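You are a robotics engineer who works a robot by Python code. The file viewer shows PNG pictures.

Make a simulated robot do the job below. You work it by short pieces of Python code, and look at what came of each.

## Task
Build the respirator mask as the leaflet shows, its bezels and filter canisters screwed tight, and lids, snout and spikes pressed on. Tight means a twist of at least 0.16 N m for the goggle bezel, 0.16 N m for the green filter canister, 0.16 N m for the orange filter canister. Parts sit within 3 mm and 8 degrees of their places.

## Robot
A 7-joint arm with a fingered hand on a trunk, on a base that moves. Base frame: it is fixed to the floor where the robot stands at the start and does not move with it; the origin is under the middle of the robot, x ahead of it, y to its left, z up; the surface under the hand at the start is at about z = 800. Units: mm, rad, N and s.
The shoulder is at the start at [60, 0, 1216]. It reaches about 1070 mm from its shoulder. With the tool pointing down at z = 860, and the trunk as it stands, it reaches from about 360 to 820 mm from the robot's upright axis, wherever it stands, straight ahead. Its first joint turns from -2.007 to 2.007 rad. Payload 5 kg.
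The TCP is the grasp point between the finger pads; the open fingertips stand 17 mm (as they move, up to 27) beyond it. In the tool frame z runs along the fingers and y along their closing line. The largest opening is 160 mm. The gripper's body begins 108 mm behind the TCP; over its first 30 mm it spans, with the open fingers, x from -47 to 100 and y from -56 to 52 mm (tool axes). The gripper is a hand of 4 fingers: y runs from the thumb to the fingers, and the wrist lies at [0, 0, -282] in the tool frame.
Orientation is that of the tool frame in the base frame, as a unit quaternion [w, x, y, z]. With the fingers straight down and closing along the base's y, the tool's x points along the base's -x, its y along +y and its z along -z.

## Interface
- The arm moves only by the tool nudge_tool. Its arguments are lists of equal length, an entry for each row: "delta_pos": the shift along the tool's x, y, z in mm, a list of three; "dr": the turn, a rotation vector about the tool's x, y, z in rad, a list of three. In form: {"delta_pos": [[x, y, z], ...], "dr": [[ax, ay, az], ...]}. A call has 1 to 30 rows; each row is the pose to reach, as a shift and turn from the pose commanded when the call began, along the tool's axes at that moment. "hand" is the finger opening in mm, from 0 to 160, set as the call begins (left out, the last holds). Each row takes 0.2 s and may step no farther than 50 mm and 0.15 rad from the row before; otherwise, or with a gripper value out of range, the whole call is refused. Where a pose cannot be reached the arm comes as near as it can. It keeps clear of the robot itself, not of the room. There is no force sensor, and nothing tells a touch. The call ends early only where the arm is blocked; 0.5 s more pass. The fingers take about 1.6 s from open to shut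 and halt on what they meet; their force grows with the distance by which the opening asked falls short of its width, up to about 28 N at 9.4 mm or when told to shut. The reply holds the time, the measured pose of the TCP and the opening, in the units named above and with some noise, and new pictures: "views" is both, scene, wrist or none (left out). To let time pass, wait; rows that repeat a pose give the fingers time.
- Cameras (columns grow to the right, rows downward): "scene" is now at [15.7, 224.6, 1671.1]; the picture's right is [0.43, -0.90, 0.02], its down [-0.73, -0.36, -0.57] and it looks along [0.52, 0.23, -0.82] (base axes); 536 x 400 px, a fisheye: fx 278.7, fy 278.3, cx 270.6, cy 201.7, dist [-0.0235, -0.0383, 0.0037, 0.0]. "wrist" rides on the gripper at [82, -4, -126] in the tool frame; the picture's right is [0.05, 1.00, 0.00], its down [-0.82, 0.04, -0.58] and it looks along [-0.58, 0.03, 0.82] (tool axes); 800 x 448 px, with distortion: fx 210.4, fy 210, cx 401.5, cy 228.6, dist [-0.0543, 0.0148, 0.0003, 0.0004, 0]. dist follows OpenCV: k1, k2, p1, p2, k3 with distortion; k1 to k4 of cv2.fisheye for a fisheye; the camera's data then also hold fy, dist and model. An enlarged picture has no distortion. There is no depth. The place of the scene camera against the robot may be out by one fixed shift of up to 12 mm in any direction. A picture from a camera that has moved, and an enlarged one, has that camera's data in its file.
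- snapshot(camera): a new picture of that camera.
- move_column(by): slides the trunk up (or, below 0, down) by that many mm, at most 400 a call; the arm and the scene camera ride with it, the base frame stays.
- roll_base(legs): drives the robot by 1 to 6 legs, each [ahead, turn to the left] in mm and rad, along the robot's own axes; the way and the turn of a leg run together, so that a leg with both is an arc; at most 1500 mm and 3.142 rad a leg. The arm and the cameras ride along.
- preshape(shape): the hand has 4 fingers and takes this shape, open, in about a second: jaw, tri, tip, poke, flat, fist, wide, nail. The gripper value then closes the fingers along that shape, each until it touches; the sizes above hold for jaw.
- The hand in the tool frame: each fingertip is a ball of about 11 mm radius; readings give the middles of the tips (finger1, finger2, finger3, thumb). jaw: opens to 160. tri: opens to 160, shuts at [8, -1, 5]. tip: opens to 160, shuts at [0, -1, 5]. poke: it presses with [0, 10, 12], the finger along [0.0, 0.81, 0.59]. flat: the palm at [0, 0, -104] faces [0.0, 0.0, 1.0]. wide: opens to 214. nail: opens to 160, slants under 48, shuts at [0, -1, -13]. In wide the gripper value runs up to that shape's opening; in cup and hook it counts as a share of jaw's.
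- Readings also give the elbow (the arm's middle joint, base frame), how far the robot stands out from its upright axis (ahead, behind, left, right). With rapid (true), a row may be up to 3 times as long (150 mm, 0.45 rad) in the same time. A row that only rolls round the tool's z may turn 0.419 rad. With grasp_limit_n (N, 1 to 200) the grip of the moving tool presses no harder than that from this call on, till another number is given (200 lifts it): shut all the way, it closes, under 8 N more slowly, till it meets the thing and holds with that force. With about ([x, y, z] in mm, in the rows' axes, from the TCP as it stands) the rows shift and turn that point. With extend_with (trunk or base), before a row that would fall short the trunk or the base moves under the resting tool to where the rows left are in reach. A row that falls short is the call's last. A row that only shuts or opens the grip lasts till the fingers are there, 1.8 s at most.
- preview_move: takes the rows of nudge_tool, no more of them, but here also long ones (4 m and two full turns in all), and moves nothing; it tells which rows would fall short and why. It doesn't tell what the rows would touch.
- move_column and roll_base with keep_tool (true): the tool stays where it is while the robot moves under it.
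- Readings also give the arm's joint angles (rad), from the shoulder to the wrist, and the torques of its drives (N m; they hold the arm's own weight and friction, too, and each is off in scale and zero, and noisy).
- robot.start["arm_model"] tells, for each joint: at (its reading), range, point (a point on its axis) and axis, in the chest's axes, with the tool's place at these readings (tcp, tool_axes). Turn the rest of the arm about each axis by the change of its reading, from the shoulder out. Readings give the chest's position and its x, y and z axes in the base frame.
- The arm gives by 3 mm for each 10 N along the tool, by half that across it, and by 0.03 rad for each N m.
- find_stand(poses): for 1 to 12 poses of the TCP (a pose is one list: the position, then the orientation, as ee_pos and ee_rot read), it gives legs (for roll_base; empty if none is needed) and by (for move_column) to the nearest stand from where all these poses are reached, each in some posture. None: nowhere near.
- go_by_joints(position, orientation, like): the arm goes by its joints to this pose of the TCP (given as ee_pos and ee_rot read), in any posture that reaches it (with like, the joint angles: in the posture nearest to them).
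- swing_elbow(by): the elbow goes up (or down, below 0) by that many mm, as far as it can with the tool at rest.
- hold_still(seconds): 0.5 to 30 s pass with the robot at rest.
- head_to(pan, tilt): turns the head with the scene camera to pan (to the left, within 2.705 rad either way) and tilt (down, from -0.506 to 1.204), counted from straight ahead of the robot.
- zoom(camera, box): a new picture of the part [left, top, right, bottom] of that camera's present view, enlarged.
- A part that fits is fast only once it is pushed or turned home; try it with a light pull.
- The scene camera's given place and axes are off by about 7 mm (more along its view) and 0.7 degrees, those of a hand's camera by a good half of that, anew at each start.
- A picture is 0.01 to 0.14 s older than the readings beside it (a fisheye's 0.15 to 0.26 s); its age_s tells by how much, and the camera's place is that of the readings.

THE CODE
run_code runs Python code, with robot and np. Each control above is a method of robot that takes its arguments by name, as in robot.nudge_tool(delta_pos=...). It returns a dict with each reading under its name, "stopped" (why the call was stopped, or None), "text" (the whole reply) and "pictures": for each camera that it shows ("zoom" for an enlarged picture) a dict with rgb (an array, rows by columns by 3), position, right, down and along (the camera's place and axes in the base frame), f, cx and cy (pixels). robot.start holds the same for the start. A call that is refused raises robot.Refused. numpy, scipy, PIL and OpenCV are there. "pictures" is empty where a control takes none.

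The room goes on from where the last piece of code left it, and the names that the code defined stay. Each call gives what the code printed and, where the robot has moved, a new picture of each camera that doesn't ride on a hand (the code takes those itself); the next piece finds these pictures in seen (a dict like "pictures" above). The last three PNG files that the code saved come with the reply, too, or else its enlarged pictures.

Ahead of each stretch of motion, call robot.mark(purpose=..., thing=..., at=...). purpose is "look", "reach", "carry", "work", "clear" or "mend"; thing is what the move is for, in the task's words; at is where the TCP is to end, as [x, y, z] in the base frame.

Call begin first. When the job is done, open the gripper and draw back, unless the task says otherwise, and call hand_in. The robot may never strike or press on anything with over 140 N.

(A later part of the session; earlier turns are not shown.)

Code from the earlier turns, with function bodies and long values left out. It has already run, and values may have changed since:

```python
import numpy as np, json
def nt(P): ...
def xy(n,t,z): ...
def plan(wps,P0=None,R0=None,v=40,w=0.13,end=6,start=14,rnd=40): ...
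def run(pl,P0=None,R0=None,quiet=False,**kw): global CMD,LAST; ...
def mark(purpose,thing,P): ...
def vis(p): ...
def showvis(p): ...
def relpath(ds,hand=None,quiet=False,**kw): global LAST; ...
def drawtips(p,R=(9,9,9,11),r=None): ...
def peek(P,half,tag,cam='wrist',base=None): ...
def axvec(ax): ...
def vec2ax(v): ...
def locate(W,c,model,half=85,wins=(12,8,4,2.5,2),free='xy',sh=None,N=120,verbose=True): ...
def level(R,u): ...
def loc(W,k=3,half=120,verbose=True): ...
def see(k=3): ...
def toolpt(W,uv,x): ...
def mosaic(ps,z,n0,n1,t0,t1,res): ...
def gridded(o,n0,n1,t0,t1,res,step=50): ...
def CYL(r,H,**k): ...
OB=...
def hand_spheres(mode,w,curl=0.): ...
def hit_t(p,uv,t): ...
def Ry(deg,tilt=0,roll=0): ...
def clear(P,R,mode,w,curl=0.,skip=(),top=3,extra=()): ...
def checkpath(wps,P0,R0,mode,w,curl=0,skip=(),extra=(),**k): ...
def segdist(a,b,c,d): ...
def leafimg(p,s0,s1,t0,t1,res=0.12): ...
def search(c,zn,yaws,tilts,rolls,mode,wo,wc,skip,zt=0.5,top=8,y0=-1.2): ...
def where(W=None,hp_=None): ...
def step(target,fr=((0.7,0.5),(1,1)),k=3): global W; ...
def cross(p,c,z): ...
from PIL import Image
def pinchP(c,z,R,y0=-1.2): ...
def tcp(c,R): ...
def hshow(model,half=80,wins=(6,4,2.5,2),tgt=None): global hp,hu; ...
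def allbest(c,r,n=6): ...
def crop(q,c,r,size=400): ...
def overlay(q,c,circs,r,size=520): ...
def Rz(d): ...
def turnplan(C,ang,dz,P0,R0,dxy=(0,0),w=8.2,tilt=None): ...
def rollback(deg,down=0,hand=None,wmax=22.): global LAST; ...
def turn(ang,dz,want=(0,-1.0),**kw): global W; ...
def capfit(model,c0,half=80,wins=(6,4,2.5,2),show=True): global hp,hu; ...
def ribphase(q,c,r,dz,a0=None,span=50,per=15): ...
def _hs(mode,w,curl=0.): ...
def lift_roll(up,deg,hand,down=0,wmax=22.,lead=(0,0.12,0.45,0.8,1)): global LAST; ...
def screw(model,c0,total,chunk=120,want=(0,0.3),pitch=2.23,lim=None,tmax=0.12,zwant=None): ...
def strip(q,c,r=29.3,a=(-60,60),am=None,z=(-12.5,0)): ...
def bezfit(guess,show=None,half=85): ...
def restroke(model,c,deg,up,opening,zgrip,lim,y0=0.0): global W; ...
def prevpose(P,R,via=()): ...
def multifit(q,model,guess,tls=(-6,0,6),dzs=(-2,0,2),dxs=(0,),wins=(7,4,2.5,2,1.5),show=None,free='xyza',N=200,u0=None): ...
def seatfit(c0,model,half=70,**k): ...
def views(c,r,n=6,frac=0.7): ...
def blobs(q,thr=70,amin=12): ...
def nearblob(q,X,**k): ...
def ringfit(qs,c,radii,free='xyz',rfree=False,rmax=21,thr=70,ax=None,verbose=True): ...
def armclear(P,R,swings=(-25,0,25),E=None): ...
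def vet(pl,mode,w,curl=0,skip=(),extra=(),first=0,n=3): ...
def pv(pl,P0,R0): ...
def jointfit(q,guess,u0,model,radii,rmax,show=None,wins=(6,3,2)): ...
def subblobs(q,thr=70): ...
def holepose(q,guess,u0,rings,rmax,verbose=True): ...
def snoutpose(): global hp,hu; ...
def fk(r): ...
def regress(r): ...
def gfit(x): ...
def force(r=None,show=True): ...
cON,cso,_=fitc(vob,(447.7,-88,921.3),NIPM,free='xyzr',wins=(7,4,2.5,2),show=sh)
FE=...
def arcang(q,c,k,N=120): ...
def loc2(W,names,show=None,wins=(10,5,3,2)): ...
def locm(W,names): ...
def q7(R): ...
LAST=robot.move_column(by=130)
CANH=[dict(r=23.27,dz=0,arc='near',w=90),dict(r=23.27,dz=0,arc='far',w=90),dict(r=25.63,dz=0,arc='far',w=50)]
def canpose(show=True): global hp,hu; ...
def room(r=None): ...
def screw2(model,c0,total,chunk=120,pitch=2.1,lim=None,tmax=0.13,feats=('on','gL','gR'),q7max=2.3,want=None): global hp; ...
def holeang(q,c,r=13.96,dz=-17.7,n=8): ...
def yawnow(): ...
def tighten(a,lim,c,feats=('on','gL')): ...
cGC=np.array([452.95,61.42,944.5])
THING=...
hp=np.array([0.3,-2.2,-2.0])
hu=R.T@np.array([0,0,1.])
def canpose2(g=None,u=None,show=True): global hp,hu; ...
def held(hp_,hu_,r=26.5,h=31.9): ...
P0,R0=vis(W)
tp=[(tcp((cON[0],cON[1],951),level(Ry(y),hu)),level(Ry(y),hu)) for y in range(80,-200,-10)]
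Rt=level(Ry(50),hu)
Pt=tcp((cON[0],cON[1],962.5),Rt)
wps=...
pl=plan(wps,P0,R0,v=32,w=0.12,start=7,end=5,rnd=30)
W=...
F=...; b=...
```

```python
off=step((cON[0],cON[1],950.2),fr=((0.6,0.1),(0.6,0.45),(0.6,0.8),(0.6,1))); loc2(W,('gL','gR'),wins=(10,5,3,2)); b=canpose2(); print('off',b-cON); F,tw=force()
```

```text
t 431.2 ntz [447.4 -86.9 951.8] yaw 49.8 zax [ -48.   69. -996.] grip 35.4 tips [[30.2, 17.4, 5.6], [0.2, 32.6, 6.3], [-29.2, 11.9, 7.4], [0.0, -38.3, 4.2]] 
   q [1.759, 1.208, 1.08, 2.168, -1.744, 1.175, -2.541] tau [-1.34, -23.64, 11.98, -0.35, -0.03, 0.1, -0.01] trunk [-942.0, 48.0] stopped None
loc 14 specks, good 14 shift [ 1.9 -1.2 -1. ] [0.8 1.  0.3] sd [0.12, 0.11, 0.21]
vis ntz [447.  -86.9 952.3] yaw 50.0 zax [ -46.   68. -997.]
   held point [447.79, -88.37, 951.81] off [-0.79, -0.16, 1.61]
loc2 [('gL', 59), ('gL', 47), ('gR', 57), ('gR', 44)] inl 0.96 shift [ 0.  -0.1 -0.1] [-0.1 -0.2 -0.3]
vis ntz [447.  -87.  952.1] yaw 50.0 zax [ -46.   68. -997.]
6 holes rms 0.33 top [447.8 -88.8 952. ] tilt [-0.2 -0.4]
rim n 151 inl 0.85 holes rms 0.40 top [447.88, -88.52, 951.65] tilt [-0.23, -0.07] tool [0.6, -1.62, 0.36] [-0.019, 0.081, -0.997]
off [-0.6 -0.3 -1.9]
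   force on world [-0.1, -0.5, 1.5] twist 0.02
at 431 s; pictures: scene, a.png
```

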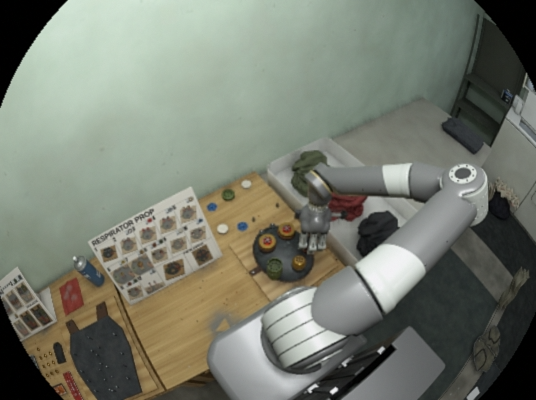

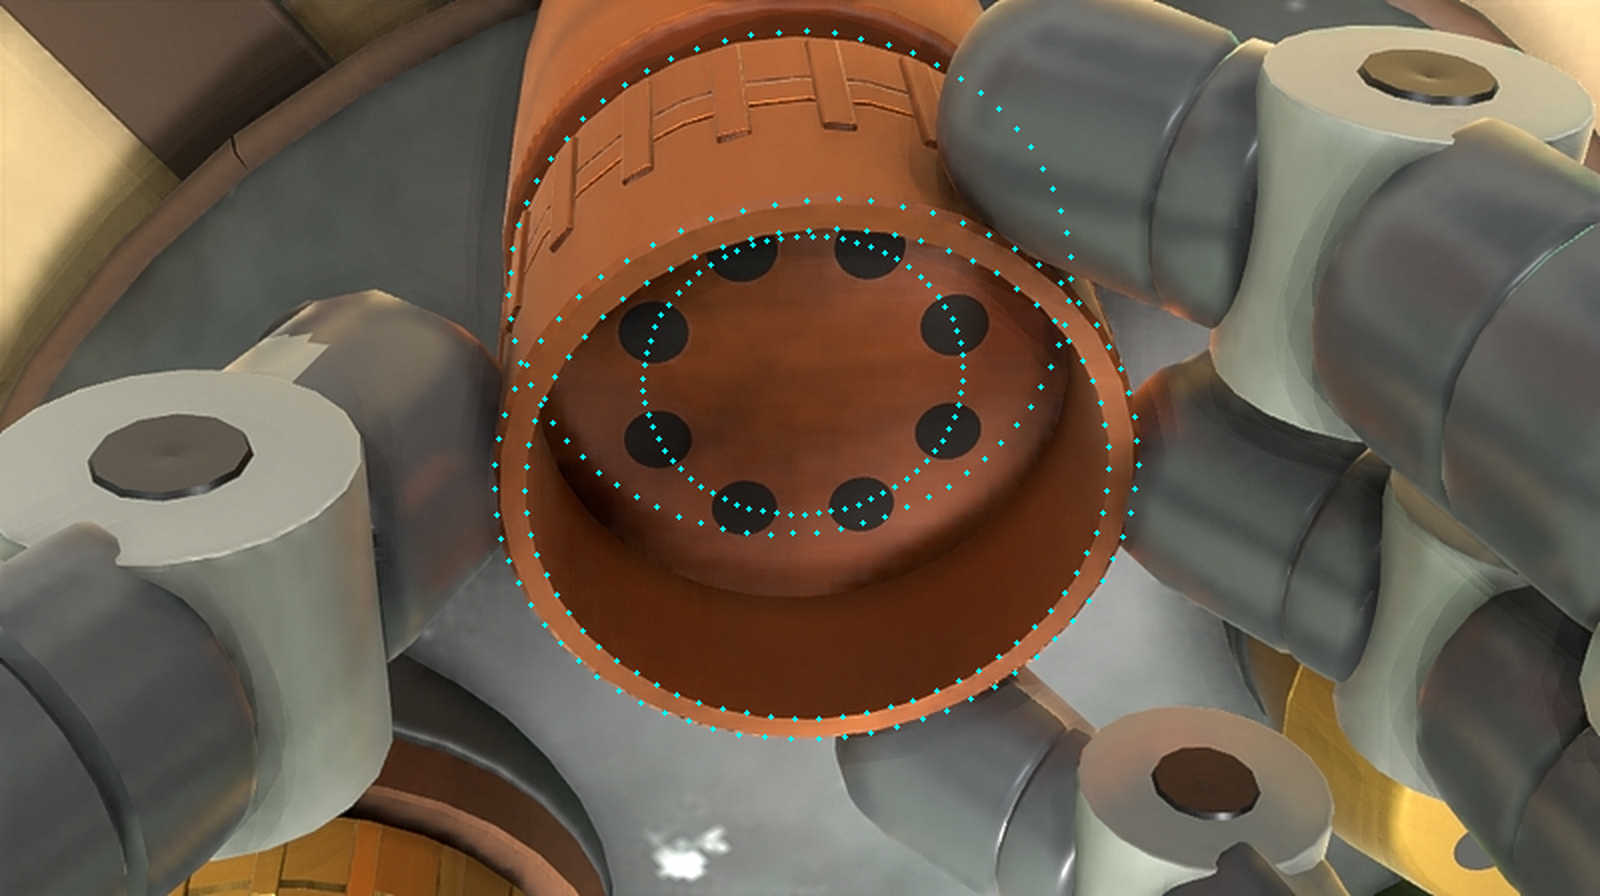

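```python
off=step((cON[0],cON[1],949.6),fr=((0.4,0.5),(0.4,1))); loc2(W,('gL','gR'),wins=(10,5,3,2)); b=canpose2(); print('off',b-cON); F,tw=force()
```

```text
t 432.1 ntz [446.9 -86.7 951.2] yaw 49.9 zax [ -46.   69. -997.] grip 35.9 tips [[30.0, 16.2, 6.3], [0.2, 32.6, 6.3], [-29.2, 11.9, 7.4], [-0.4, -37.0, 3.3]] 
   q [1.756, 1.21, 1.077, 2.166, -1.745, 1.171, -2.539] tau [-0.9, -22.8, 10.78, -0.43, -0.17, -0.07, -0.03] trunk [-942.0, 48.0] stopped None
loc 12 specks, good 12 shift [1.6 1.  0. ] [1.  0.4 2.2] sd [0.13, 0.12, 0.21]
vis ntz [447.6 -86.9 950.5] yaw 50.1 zax [ -46.   67. -997.]
   held point [448.48, -88.39, 949.96] off [-0.1, -0.17, 0.36]
loc2 [('gL', 59), ('gL', 47), ('gR', 57), ('gR', 45)] inl 0.95 shift [ 0.  -0.1 -0.1] [ 0.1 -0.3 -0.2]
vis ntz [447.7 -87.  950.4] yaw 50.0 zax [ -46.   67. -997.]
6 holes rms 0.32 top [448.3 -88.8 951.2] tilt [ 0.2 -0.2]
rim n 150 inl 0.81 holes rms 0.41 top [448.43, -88.44, 950.7] tilt [0.14, 0.2] tool [0.58, -1.43, -0.43] [-0.027, 0.079, -0.997]
off [-0.2 -0.3 -2.9]
   force on world [0.1, -0.8, -2.6] twist 0.00
at 432 s; pictures: scene, a.png
```

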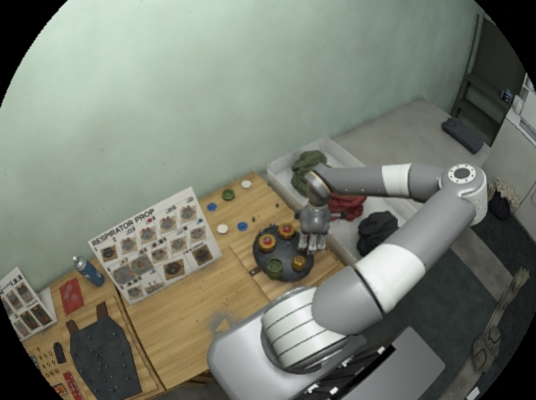

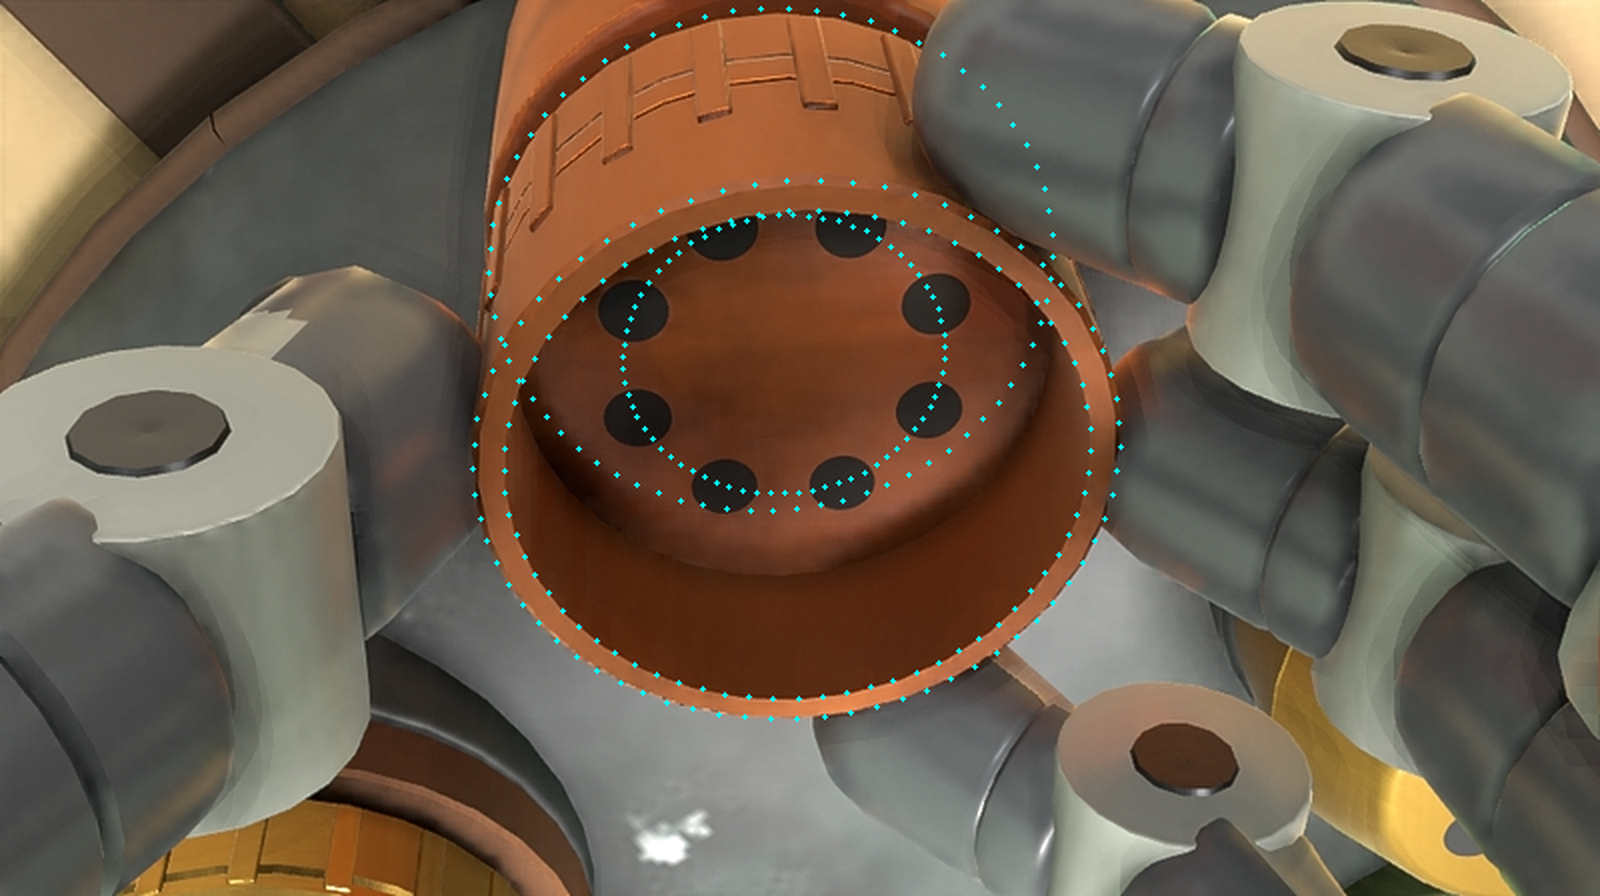

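```python
c,dn=screw2(CANH,(cON[0],cON[1],950.8),270,chunk=90,feats=('gL','gR','gc')); turned=dn; print(turned,c)
```

```text
t 435.1 ntz [449.  -87.3 949.8] yaw -40.1 zax [  61.   42. -997.] grip 35.2 tips [[29.4, 15.3, 5.9], [0.8, 31.5, 6.4], [-30.1, 10.0, 5.6], [0.4, -37.9, 3.9]] 
   q [1.763, 1.1, 0.997, 2.236, -1.698, 0.906, -0.859] tau [-1.98, -22.35, 12.68, -0.1, 0.21, -1.03, -0.03] trunk [-942.0, 48.0] stopped None
loc 7 specks, good 7 shift [-0.4  0.4  0.2] [-1.7 -0.2  1.1] sd [0.21, 0.19, 0.22]
vis ntz [450.5 -86.9 950.3] yaw -40.0 zax [  62.   42. -997.]
loc2 [('gL', 58), ('gL', 44), ('gR', 21), ('gR', 5), ('gc', 60), ('gc', 60), ('gc', 34)] inl 0.85 shift [-0.1 -0.2 -0.2] [ 0.1 -0.5  0.3]
vis ntz [450.5 -87.1 950.1] yaw -39.9 zax [  62.   42. -997.]
centre [448.59, -88.26, 949.95] r,dz [(23.27, 0.0), (23.27, 0.0), (25.63, 0.0)]  n 202 inl 0.83 mad 0.20
  in tool [0.71, -2.11, -0.03]
   force on world [2.8, 1.7, 2.8] twist 0.01
== done 90 top 949.95 twist 0.01 elbow [ 135. -140. 1488.] room [4.014, -2.094]
t 438.0 ntz [447.7 -90.  949.9] yaw -130.1 zax [  47.  -65. -997.] grip 34.8 tips [[29.4, 15.3, 5.9], [0.8, 31.5, 6.4], [-30.4, 10.8, 7.5], [0.4, -37.9, 3.9]] 
   q [1.749, 1.117, 1.018, 2.29, -1.915, 0.998, 0.873] tau [-2.74, -20.41, 11.3, 0.21, 0.0, -0.82, -0.06] trunk [-942.0, 48.0] stopped None
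loc: only 1 specks
vis ntz [450.1 -90.3 948.8] yaw -129.9 zax [  46.  -63. -997.]
loc2 [('gR', 51), ('gR', 45)] inl 0.80 shift [-0.6  0.7  0.6] [ 0.1 -0.1  0. ]
vis ntz [449.4 -89.6 949.4] yaw -129.9 zax [  46.  -63. -997.]
centre [448.26, -88.15, 949.65] r,dz [(23.27, 0.0), (23.27, 0.0), (25.63, 0.0)]  n 195 inl 0.87 mad 0.21
  in tool [0.31, -1.79, -0.41]
   force on world [2.2, 2.1, -1.3] twist -0.01
== done 180 top 949.65 twist -0.01 elbow [ 141. -145. 1481.] room [2.443, -3.84]
t 441.0 ntz [445.8 -89.1 949. ] yaw 139.9 zax [ -58.  -42. -997.] grip 35.2 tips [[30.6, 16.6, 6.3], [0.1, 32.9, 5.2], [-29.6, 12.8, 6.1], [-0.4, -36.7, 4.1]] 
   q [1.766, 1.279, 1.127, 2.222, -1.984, 1.318, 2.278] tau [-1.27, -22.35, 12.91, -1.2, -0.71, -0.77, 0.0] trunk [-942.0, 48.0] stopped None
loc 24 specks, good 24 shift [ 0.   1.7 -0.3] [-0.7 -0.1 -0.4] sd [0.1, 0.08, 0.1]
vis ntz [447.3 -89.1 948.4] yaw 140.2 zax [ -59.  -42. -997.]
loc2 [('gL', 59), ('gL', 47), ('gR', 54), ('gR', 46)] inl 0.93 shift [ 0.1 -0.1  0. ] [ 0.2 -0.1 -0.3]
vis ntz [447.4 -89.1 948.4] yaw 140.2 zax [ -59.  -42. -997.]
centre [448.52, -88.21, 949.03] r,dz [(23.27, 0.0), (23.27, 0.0), (25.63, 0.0)]  n 191 inl 0.90 mad 0.22
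  in tool [0.27, -1.38, -0.7]
   force on world [2.9, -1.7, -1.1] twist 0.06
== done 270 top 949.03 twist 0.06 elbow [ 130. -164. 1429.] room [1.222, -5.236]
270 [448.5 -88.2 949. ]
at 441 s; pictures: scene, a.png
```

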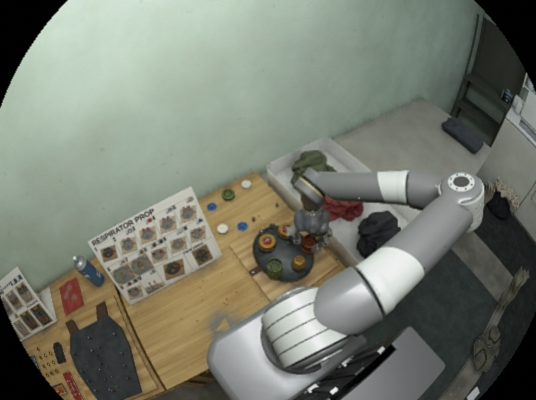

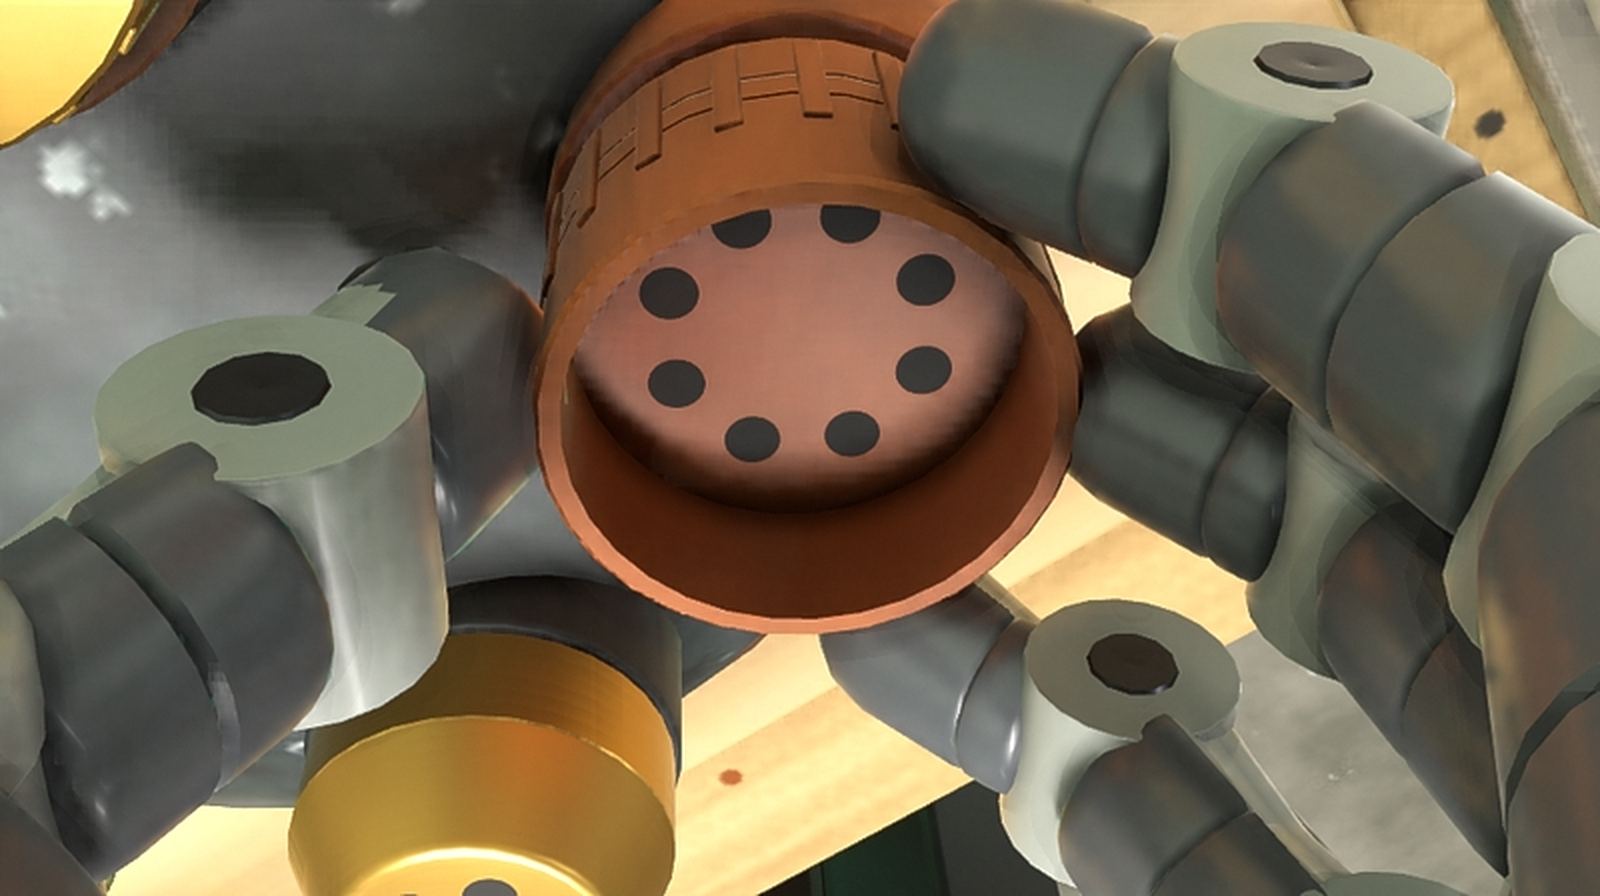

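```python
R=Ry(42); print(clear(pinchP(cON,949-2.5,R,-1.0),R,'jaw',58,top=3), clear(pinchP(cON,944.5-2.5,R,-1.0),R,'jaw',58,top=3)); P,R=vis(W); print(clear(P,R,'jaw',58,top=3))
R=Ry(-238); print(clear(pinchP(cON,944.5-2.5,R,-1.0),R,'jaw',58,top=3))
deg=(42-yawnow())%360; print(deg)
c,q=restroke(CANH,np.array([cON[0],cON[1],949.0]),deg,23,58,-2.5,6.5,y0=-1.0)
F,tw=force(); print(c)
```

```text
[('side/snt3', 2.7), ('side/snt2', 4.2), ('side/snt', 5.7)] [('side/snt3', 0.1), ('side/snt2', 1.4), ('side/snt', 2.7)]
[('thumbnail/dome', 11.3), ('thumb/dome', 15.6), ('thumb/oboss', 19.6)]
[('thumbnail/dome', 9.9), ('thumb/gR', 12.0), ('thumb/dome', 13.5)]
261.80822494731456
20 rows
t 446.3 ntz [447.9 -88.5 970.8] yaw 41.8 zax [ -57.  -38. -998.] grip 58.9 tips [[29.2, 38.9, 6.9], [-0.3, 39.6, 6.3], [-30.1, 39.5, 5.3], [0.6, -42.3, 4.2]] 
   q [1.628, 0.993, 0.97, 2.234, -1.665, 0.993, -2.232] tau [-0.82, -22.87, 9.87, -1.65, -0.19, 0.05, -0.07] trunk [-942.0, 48.0] stopped None
loc 10 specks, good 9 shift [ 1.  -0.9  0.2] [-1.2 -0.7  1.1] sd [0.14, 0.2, 0.27]
vis ntz [448.9 -87.8 970.2] yaw 41.8 zax [ -58.  -41. -997.]
t 447.7 ntz [446.7 -88.7 947.5] yaw 41.7 zax [   -8.    -2. -1000.] grip 58.9 tips [[29.2, 38.9, 6.9], [-0.4, 38.4, 6.2], [-30.1, 39.5, 5.3], [0.6, -42.3, 4.2]] 
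   q [1.66, 1.047, 0.934, 2.227, -1.696, 0.913, -2.227] tau [-0.93, -23.59, 9.98, -1.39, -0.14, 0.05, -0.05] trunk [-942.0, 48.0] stopped None
t 449.0 ntz [446.6 -88.8 947.6] yaw 41.7 zax [   -7.    -4. -1000.] grip 42.2 tips [[30.5, 23.9, 5.3], [-0.1, 35.2, 5.4], [-30.3, 23.6, 5.3], [0.0, -38.5, 3.7]] 
   q [1.658, 1.047, 0.934, 2.229, -1.696, 0.913, -2.225] tau [-0.97, -23.2, 9.99, -0.95, -0.05, 0.09, -0.08] trunk [-942.0, 48.0] stopped None
loc 9 specks, good 9 shift [ 1.1  0.7 -0. ] [-1.4 -0.3  0.1] sd [0.11, 0.17, 0.26]
vis ntz [447.1 -88.1 946.2] yaw 42.0 zax [   -6.    -4. -1000.]
centre [448.55, -88.03, 948.89] r,dz [(23.27, 0.0), (23.27, 0.0), (25.63, 0.0)]  n 205 inl 0.89 mad 0.18
  in tool [-1.12, -0.86, -2.7]
   force on world [-0.6, 0.0, 1.5] twist -0.03
[448.6 -88.  948.9]
at 449 s; pictures: scene, a.png
```

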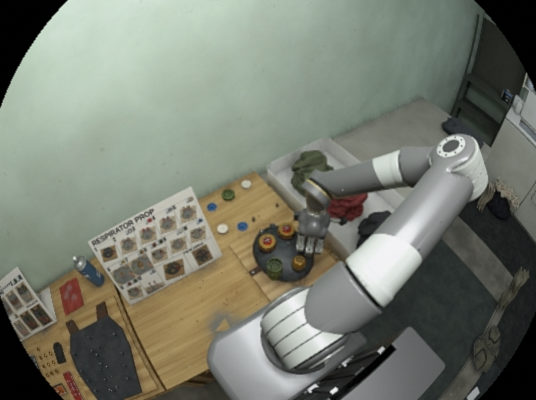

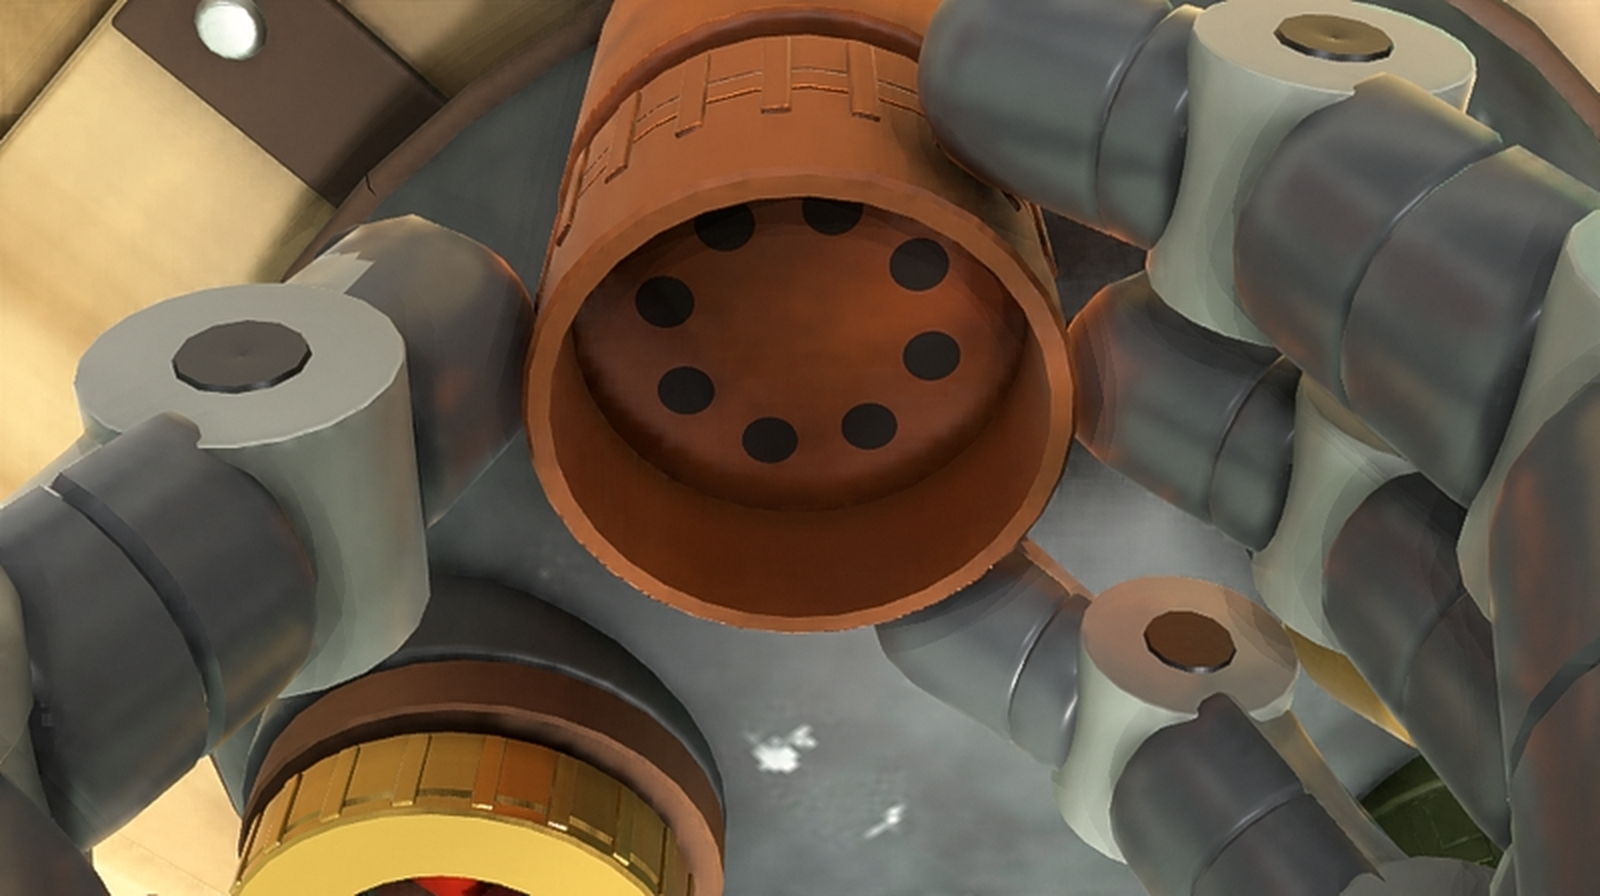

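```python
c,dn=screw2(CANH,(cON[0],cON[1],948.9),280,chunk=140,feats=('gL','gR','gc'),q7max=2.6); turned+=dn; print(turned,c)
for y in (20,25,30,35,40): R=Ry(y); print(y,clear(pinchP(cON,945.7-2,R,-1.0),R,'jaw',58,top=2))
```

```text
t 453.6 ntz [449.7 -87.9 945.9] yaw -98.2 zax [    4.    12. -1000.] grip 34.4 tips [[29.9, 10.9, 6.2], [-0.1, 32.7, 6.0], [-30.3, 16.4, 7.1], [0.0, -38.5, 3.7]] 
   q [1.765, 1.192, 1.061, 2.22, -1.829, 1.1, 0.155] tau [-1.21, -23.05, 13.58, -1.91, -0.68, -0.86, -0.07] trunk [-942.0, 48.0] stopped None
loc 24 specks, good 23 shift [-0.7 -0.7  0.6] [ 0.3 -0.5  4. ] sd [0.06, 0.1, 0.17]
vis ntz [450.8 -87.  945.4] yaw -97.8 zax [    2.    13. -1000.]
loc2 [('gR', 53), ('gR', 34)] inl 0.92 shift [-0.1 -0.1  0. ] [-0.1 -0.  -0.1]
vis ntz [450.7 -87.1 945.5] yaw -97.9 zax [    2.    13. -1000.]
centre [448.44, -88.24, 948.28] r,dz [(23.27, 0.0), (23.27, 0.0), (25.63, 0.0)]  n 201 inl 0.84 mad 0.18
  in tool [-1.44, -2.11, -2.85]
   force on world [2.8, -2.2, 2.6] twist -0.01
== done 140 top 948.28 twist -0.01 elbow [ 136. -152. 1456.] room [3.142, -3.142]
t 457.8 ntz [446.6 -89.8 946.2] yaw 121.8 zax [   12.   -17. -1000.] grip 35.0 tips [[29.9, 11.0, 7.4], [-0.1, 32.7, 6.0], [-30.3, 16.4, 7.1], [0.0, -38.5, 3.7]] 
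   q [1.901, 1.45, 1.229, 2.244, -2.128, 1.449, 2.491] tau [0.13, -23.67, 13.24, 0.41, -0.72, 0.34, 0.02] trunk [-942.0, 48.0] stopped None
loc 22 specks, good 22 shift [0.7 0.4 0.8] [-0.5  0.6  0.4] sd [0.1, 0.07, 0.13]
vis ntz [447.4 -90.6 944.8] yaw 121.9 zax [   13.   -15. -1000.]
loc2 [('gL', 31), ('gL', 35), ('gR', 56), ('gR', 46), ('gc', 31), ('gc', 17), ('gc', 3)] inl 0.91 shift [ 0.  -0.1 -0.2] [ 0.  -1.  -0.2]
vis ntz [447.6 -90.7 944.6] yaw 121.9 zax [   14.   -15. -1000.]
centre [448.44, -88.13, 947.26] r,dz [(23.27, 0.0), (23.27, 0.0), (25.63, 0.0)]  n 196 inl 0.91 mad 0.28
  in tool [-1.65, -2.08, -2.73]
   force on world [-2.2, -3.3, 3.3] twist 0.05
== done 280 top 947.26 twist 0.05 elbow [  78. -163. 1363.] room [0.698, -5.585]
550 [448.4 -88.1 947.3]
20 [('finger/snt3', 4.2), ('finger/snt2', 5.6)]
25 [('finger/snt3', 4.0), ('finger/snt2', 5.4)]
30 [('finger/snt3', 4.6), ('finger/snt2', 5.9)]
35 [('side/snt3', 5.3), ('finger/snt3', 6.0)]
40 [('side/snt3', 2.3), ('side/snt2', 3.5)]
at 458 s; pictures: scene, a.png
```

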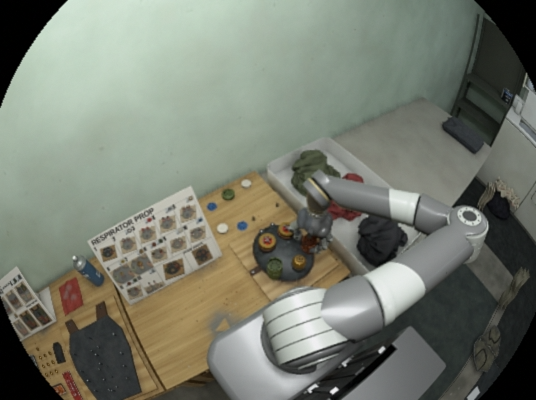

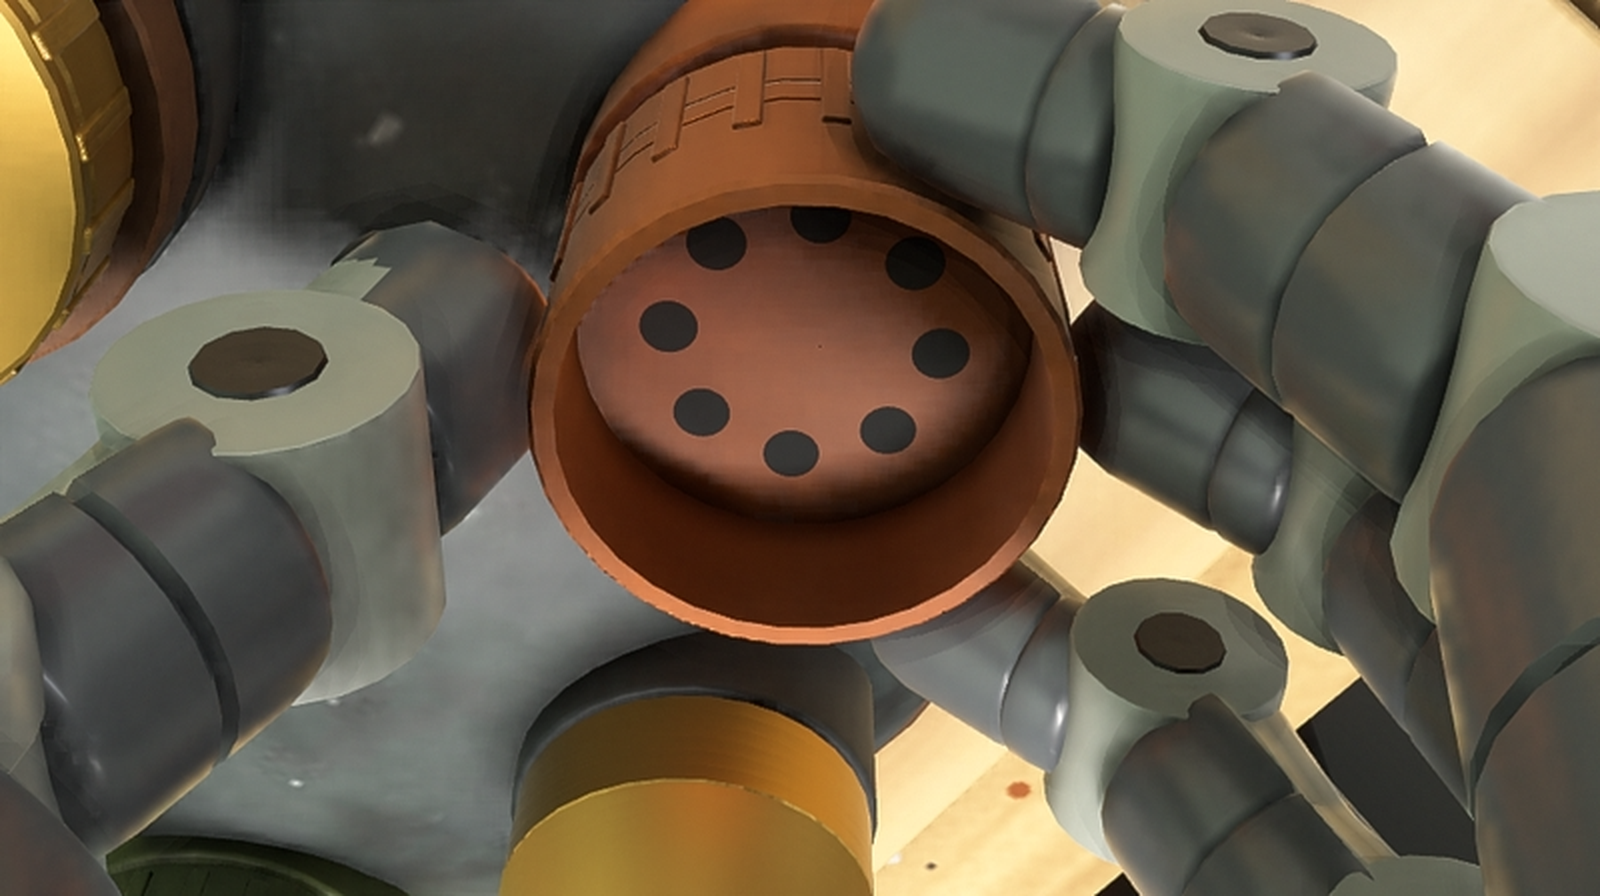

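```python
deg=(36-yawnow())%360
c,q=restroke(CANH,np.array([cON[0],cON[1],947.3]),deg,24,58,-2.0,6.5,y0=-1.0)
F,tw=force(); print(c)
if np.hypot(*(c[:2]-np.array(cON[:2])))<0.8 and np.linalg.norm(F)<8:
    c,dn=screw2(CANH,(cON[0],cON[1],c[2]),284,chunk=142,feats=('gL','gR','gc'),q7max=2.7); turned+=dn; print(turned,c)
```

```text
20 rows
t 463.1 ntz [446.1 -90.2 968.9] yaw 36.3 zax [   10.   -10. -1000.] grip 58.4 tips [[29.9, 40.2, 7.3], [0.6, 40.7, 6.1], [-30.5, 39.8, 6.7], [0.6, -42.4, 4.2]] 
   q [1.721, 1.03, 1.005, 2.253, -1.691, 0.949, -2.159] tau [-1.14, -22.68, 9.91, -1.72, -0.09, 0.03, -0.02] trunk [-942.0, 48.0] stopped None
loc 11 specks, good 11 shift [ 0.9 -1.1 -0.1] [-0.1 -0.7  0.1] sd [0.26, 0.26, 0.27]
vis ntz [447.1 -90.  969.1] yaw 36.3 zax [   11.   -12. -1000.]
t 464.4 ntz [447.6 -87.2 944.4] yaw 35.6 zax [    5.    -3. -1000.] grip 58.4 tips [[29.9, 40.2, 7.3], [0.6, 40.7, 6.1], [-30.5, 39.8, 6.7], [0.6, -42.4, 4.2]] 
   q [1.677, 1.073, 0.948, 2.232, -1.74, 0.929, -2.101] tau [-1.04, -23.58, 10.51, -0.78, -0.15, -0.05, -0.06] trunk [-942.0, 48.0] stopped None
t 465.5 ntz [447.8 -87.2 944.7] yaw 35.6 zax [    3.    -6. -1000.] grip 42.3 tips [[29.6, 27.0, 6.8], [-0.2, 36.5, 6.2], [-30.4, 24.3, 7.2], [0.2, -38.4, 4.4]] 
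   q [1.677, 1.073, 0.948, 2.234, -1.74, 0.929, -2.101] tau [-1.36, -23.27, 10.22, -0.75, -0.13, 0.0, -0.02] trunk [-942.0, 48.0] stopped None
loc 8 specks, good 8 shift [-0.3 -0.1 -1.1] [-0.1  0.5 -0.4] sd [0.22, 0.13, 0.19]
vis ntz [448.5 -87.1 944.1] yaw 35.7 zax [    4.    -6. -1000.]
centre [448.65, -87.97, 947.53] r,dz [(23.27, 0.0), (23.27, 0.0), (25.63, 0.0)]  n 205 inl 0.90 mad 0.19
  in tool [0.33, -0.82, -3.42]
   force on world [-0.1, -0.2, 1.1] twist 0.01
[448.7 -88.  947.5]
t 469.8 ntz [447.5 -88.8 944.7] yaw -106.2 zax [   -9.     9. -1000.] grip 35.6 tips [[30.3, 18.1, 6.3], [0.4, 34.9, 5.2], [-29.9, 15.1, 6.2], [-0.1, -37.3, 4.2]] 
   q [1.789, 1.248, 1.094, 2.215, -1.89, 1.185, 0.271] tau [-1.26, -22.32, 11.45, -0.11, -0.13, -0.2, -0.07] trunk [-942.0, 48.0] stopped None
loc 15 specks, good 15 shift [0.5 0.2 0.4] [-0.7 -0.8 -1.4] sd [0.08, 0.16, 0.26]
vis ntz [449.3 -88.9 943.5] yaw -106.2 zax [  -10.     9. -1000.]
loc2 [('gR', 53), ('gR', 46)] inl 0.88 shift [-0.  -0.1 -0.1] [-0.1  0.  -0.1]
vis ntz [449.2 -89.  943.4] yaw -106.2 zax [  -10.     9. -1000.]
centre [448.52, -88.27, 946.6] r,dz [(23.27, 0.0), (23.27, 0.0), (25.63, 0.0)]  n 197 inl 0.87 mad 0.22
  in tool [0.57, -0.92, -3.18]
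   force on world [0.1, -0.4, -0.9] twist -0.02
== done 142 top 946.60 twist -0.02 elbow [ 121. -157. 1439.] room [2.967, -3.316]
t 474.0 ntz [447.4 -87.9 943.5] yaw 111.6 zax [   17.    -2. -1000.] grip 35.3 tips [[30.3, 18.1, 6.3], [-0.1, 34.4, 5.8], [-30.1, 13.7, 7.6], [-0.1, -37.3, 4.2]] 
   q [1.934, 1.546, 1.272, 2.241, -2.204, 1.559, 2.601] tau [-0.66, -23.07, 13.43, 1.26, -0.69, 0.23, -0.04] trunk [-942.0, 48.0] stopped None
loc 14 specks, good 14 shift [ 1.1  0.4 -0.2] [-0.7  0.2  0.1] sd [0.1, 0.06, 0.06]
vis ntz [447.  -88.  942.9] yaw 111.9 zax [   17.    -1. -1000.]
loc2 [('gL', 6), ('gL', 21), ('gR', 56), ('gR', 35), ('gc', 50), ('gc', 41), ('gc', 24)] inl 0.80 shift [ 0.1 -0.1 -0.1] [-0.  -0.8  0. ]
vis ntz [447.2 -88.1 942.7] yaw 111.9 zax [   18.    -1. -1000.]
centre [448.51, -88.11, 945.66] r,dz [(23.27, 0.0), (23.27, 0.0), (25.63, 0.0)]  n 183 inl 0.94 mad 0.21
  in tool [0.51, -1.3, -2.9]
   force on world [-2.0, -3.0, 2.6] twist -0.01
== done 284 top 945.66 twist -0.01 elbow [  68. -160. 1328.] room [0.349, -5.76]
834 [448.5 -88.1 945.7]
at 474 s; pictures: scene, a.png
```

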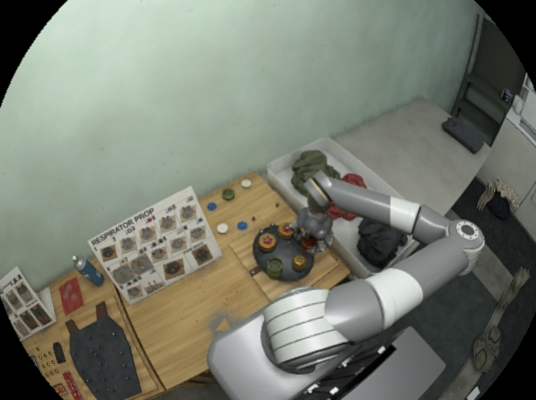

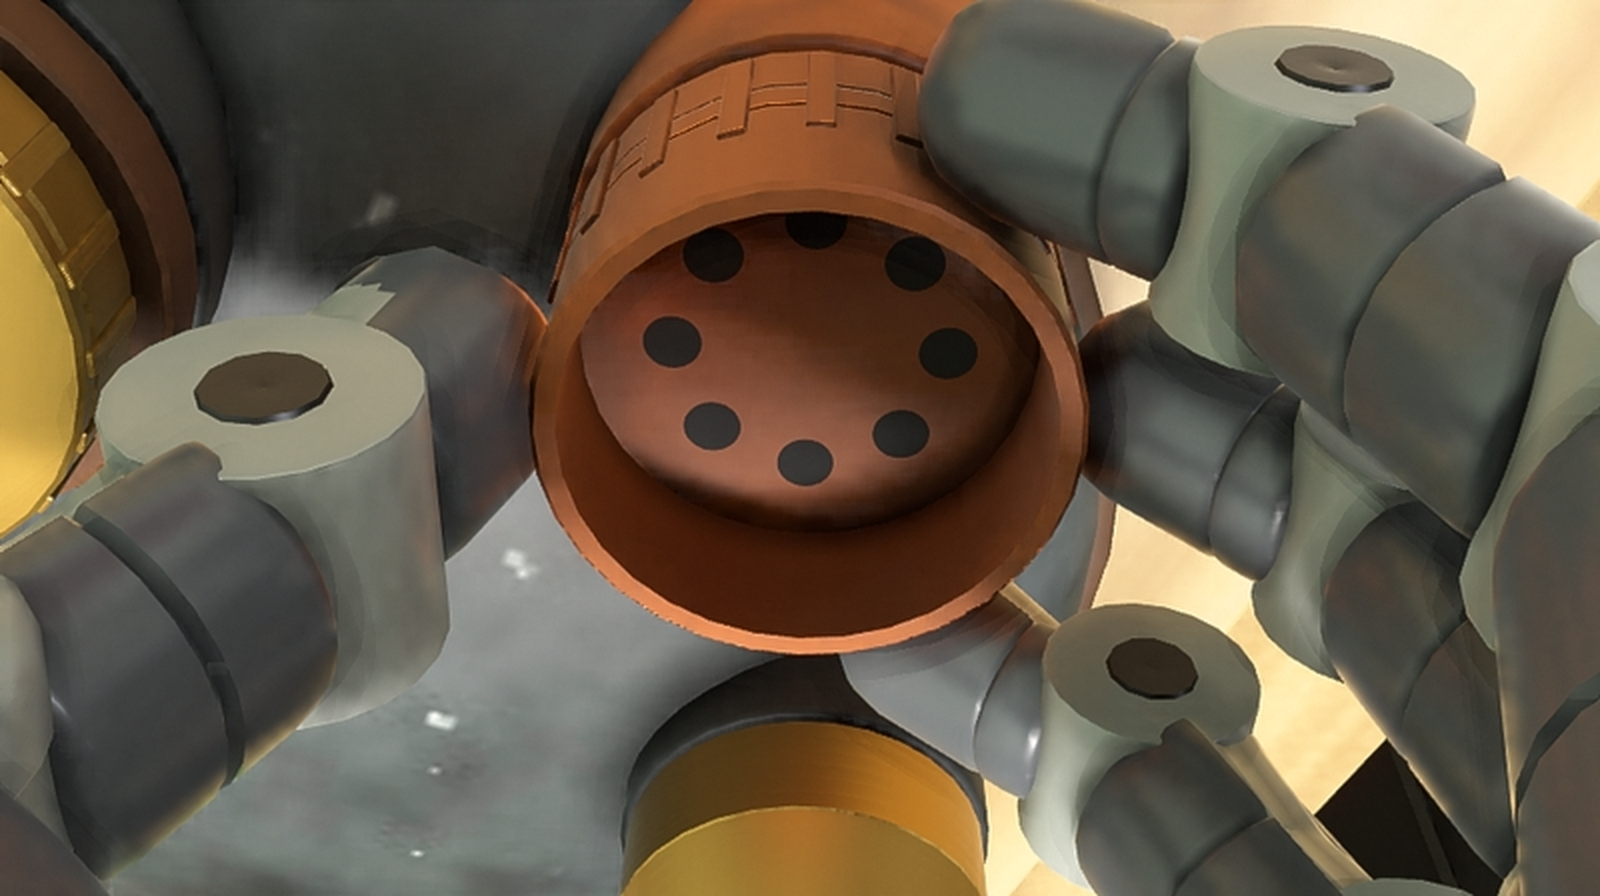

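```python
deg=(35-yawnow())%360
c,q=restroke(CANH,np.array([cON[0],cON[1],945.8]),deg,25,58,-1.5,6.5,y0=-1.0)
F,tw=force(); print(c)
if np.hypot(*(c[:2]-np.array(cON[:2])))<0.8 and np.linalg.norm(F)<8:
    c,dn=screw2(CANH,(cON[0],cON[1],c[2]),262,chunk=131,feats=('gL','gR','gc'),q7max=2.7); turned+=dn; print(turned,c)
```

```text
20 rows
t 479.4 ntz [446.6 -88.7 968.2] yaw 34.8 zax [   11.    -4. -1000.] grip 58.1 tips [[29.7, 38.9, 7.0], [0.0, 39.5, 6.0], [-29.3, 40.1, 6.3], [0.2, -42.9, 4.8]] 
   q [1.644, 0.939, 0.911, 2.257, -1.574, 0.817, -2.124] tau [-1.42, -23.2, 9.14, -1.7, -0.16, 0.1, -0.03] trunk [-942.0, 48.0] stopped None
loc 7 specks, good 7 shift [ 0.4  0.5 -0.2] [ 0.9 -0.3  1.2] sd [0.33, 0.28, 0.33]
vis ntz [446.5 -87.3 967.3] yaw 34.9 zax [   12.    -6. -1000.]
t 480.6 ntz [447. -89. 946.] yaw 34.7 zax [    4.     1. -1000.] grip 58.1 tips [[29.7, 38.9, 7.0], [0.0, 39.5, 6.0], [-29.3, 40.1, 6.3], [0.2, -42.9, 4.8]] 
   q [1.614, 0.99, 0.871, 2.231, -1.621, 0.815, -2.094] tau [-1.07, -23.96, 9.52, -1.35, -0.15, -0.03, -0.02] trunk [-942.0, 48.0] stopped None
t 481.7 ntz [446.9 -88.9 946.4] yaw 34.7 zax [    4.     1. -1000.] grip 41.1 tips [[30.4, 24.6, 7.2], [0.1, 34.6, 7.0], [-30.1, 27.4, 5.6], [-0.1, -37.3, 6.1]] 
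   q [1.616, 0.988, 0.871, 2.232, -1.621, 0.815, -2.094] tau [-1.4, -22.99, 9.22, -1.46, -0.14, 0.02, -0.04] trunk [-942.0, 48.0] stopped None
loc 9 specks, good 9 shift [ 1.4 -0.1  0.4] [0.8 1.6 0.4] sd [0.09, 0.11, 0.15]
vis ntz [447.1 -88.4 946.5] yaw 34.8 zax [    4.    -0. -1000.]
centre [448.58, -87.99, 945.93] r,dz [(23.27, 0.0), (23.27, 0.0), (25.63, 0.0)]  n 204 inl 0.95 mad 0.18
  in tool [-1.43, -0.54, 0.55]
   force on world [-0.1, -0.2, 0.3] twist 0.00
[448.6 -88.  945.9]
t 485.7 ntz [449.9 -86.9 943.9] yaw -96.1 zax [   -7.    -0. -1000.] grip 33.6 tips [[29.8, 12.5, 7.8], [-0.1, 33.2, 5.8], [-30.2, 14.9, 6.3], [1.1, -36.9, 3.8]] 
   q [1.648, 1.047, 0.927, 2.224, -1.693, 0.909, 0.187] tau [-1.86, -21.93, 10.31, 0.84, 0.44, -0.19, -0.04] trunk [-942.0, 48.0] stopped None
loc 16 specks, good 16 shift [-0.5  0.1  0.3] [-0.8 -1.1  2.3] sd [0.08, 0.12, 0.2]
vis ntz [450.8 -87.2 944.1] yaw -96.0 zax [   -9.    -1. -1000.]
loc2 [('gR', 50), ('gR', 34)] inl 0.90 shift [-0.1 -0.1  0. ] [-0.1 -0.  -0.1]
vis ntz [450.7 -87.2 944.2] yaw -96.0 zax [   -9.    -1. -1000.]
centre [448.46, -88.19, 945.33] r,dz [(23.27, 0.0), (23.27, 0.0), (25.63, 0.0)]  n 200 inl 0.85 mad 0.22
  in tool [-1.16, -2.1, -1.12]
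   force on world [-0.1, 3.1, 0.7] twist -0.01
== done 131 top 945.33 twist -0.01 elbow [ 174. -138. 1505.] room [3.142, -3.142]
t 489.6 ntz [446.8 -90.7 942.9] yaw 133.1 zax [    4.     7. -1000.] grip 34.8 tips [[30.5, 11.0, 6.9], [-0.1, 33.2, 5.8], [-28.7, 15.6, 5.7], [1.1, -36.9, 3.8]] 
   q [1.754, 1.173, 1.033, 2.224, -1.824, 1.063, 2.421] tau [-1.03, -22.83, 10.39, 0.0, 0.49, 0.64, 0.17] trunk [-942.0, 48.0] stopped None
loc 12 specks, good 12 shift [-0.1  0.8  0.9] [0.2 0.  2.5] sd [0.13, 0.08, 0.07]
vis ntz [447.6 -90.  942.9] yaw 133.3 zax [    6.     6. -1000.]
loc2 [('gL', 57), ('gL', 46), ('gR', 55), ('gR', 46)] inl 0.96 shift [ 0.1 -0.1 -0.1] [ 0.3 -0.1 -0.4]
vis ntz [447.7 -90.1 942.9] yaw 133.3 zax [    6.     6. -1000.]
centre [448.44, -88.22, 944.5] r,dz [(23.27, 0.0), (23.27, 0.0), (25.63, 0.0)]  n 190 inl 0.91 mad 0.27
  in tool [-0.9, -1.81, -1.59]
   force on world [-2.4, 1.0, 2.0] twist 0.24
== done 262 top 944.50 twist 0.24 elbow [ 137. -154. 1463.] room [0.873, -5.411]
1096 [448.4 -88.2 944.5]
at 490 s; pictures: scene, a.png
```

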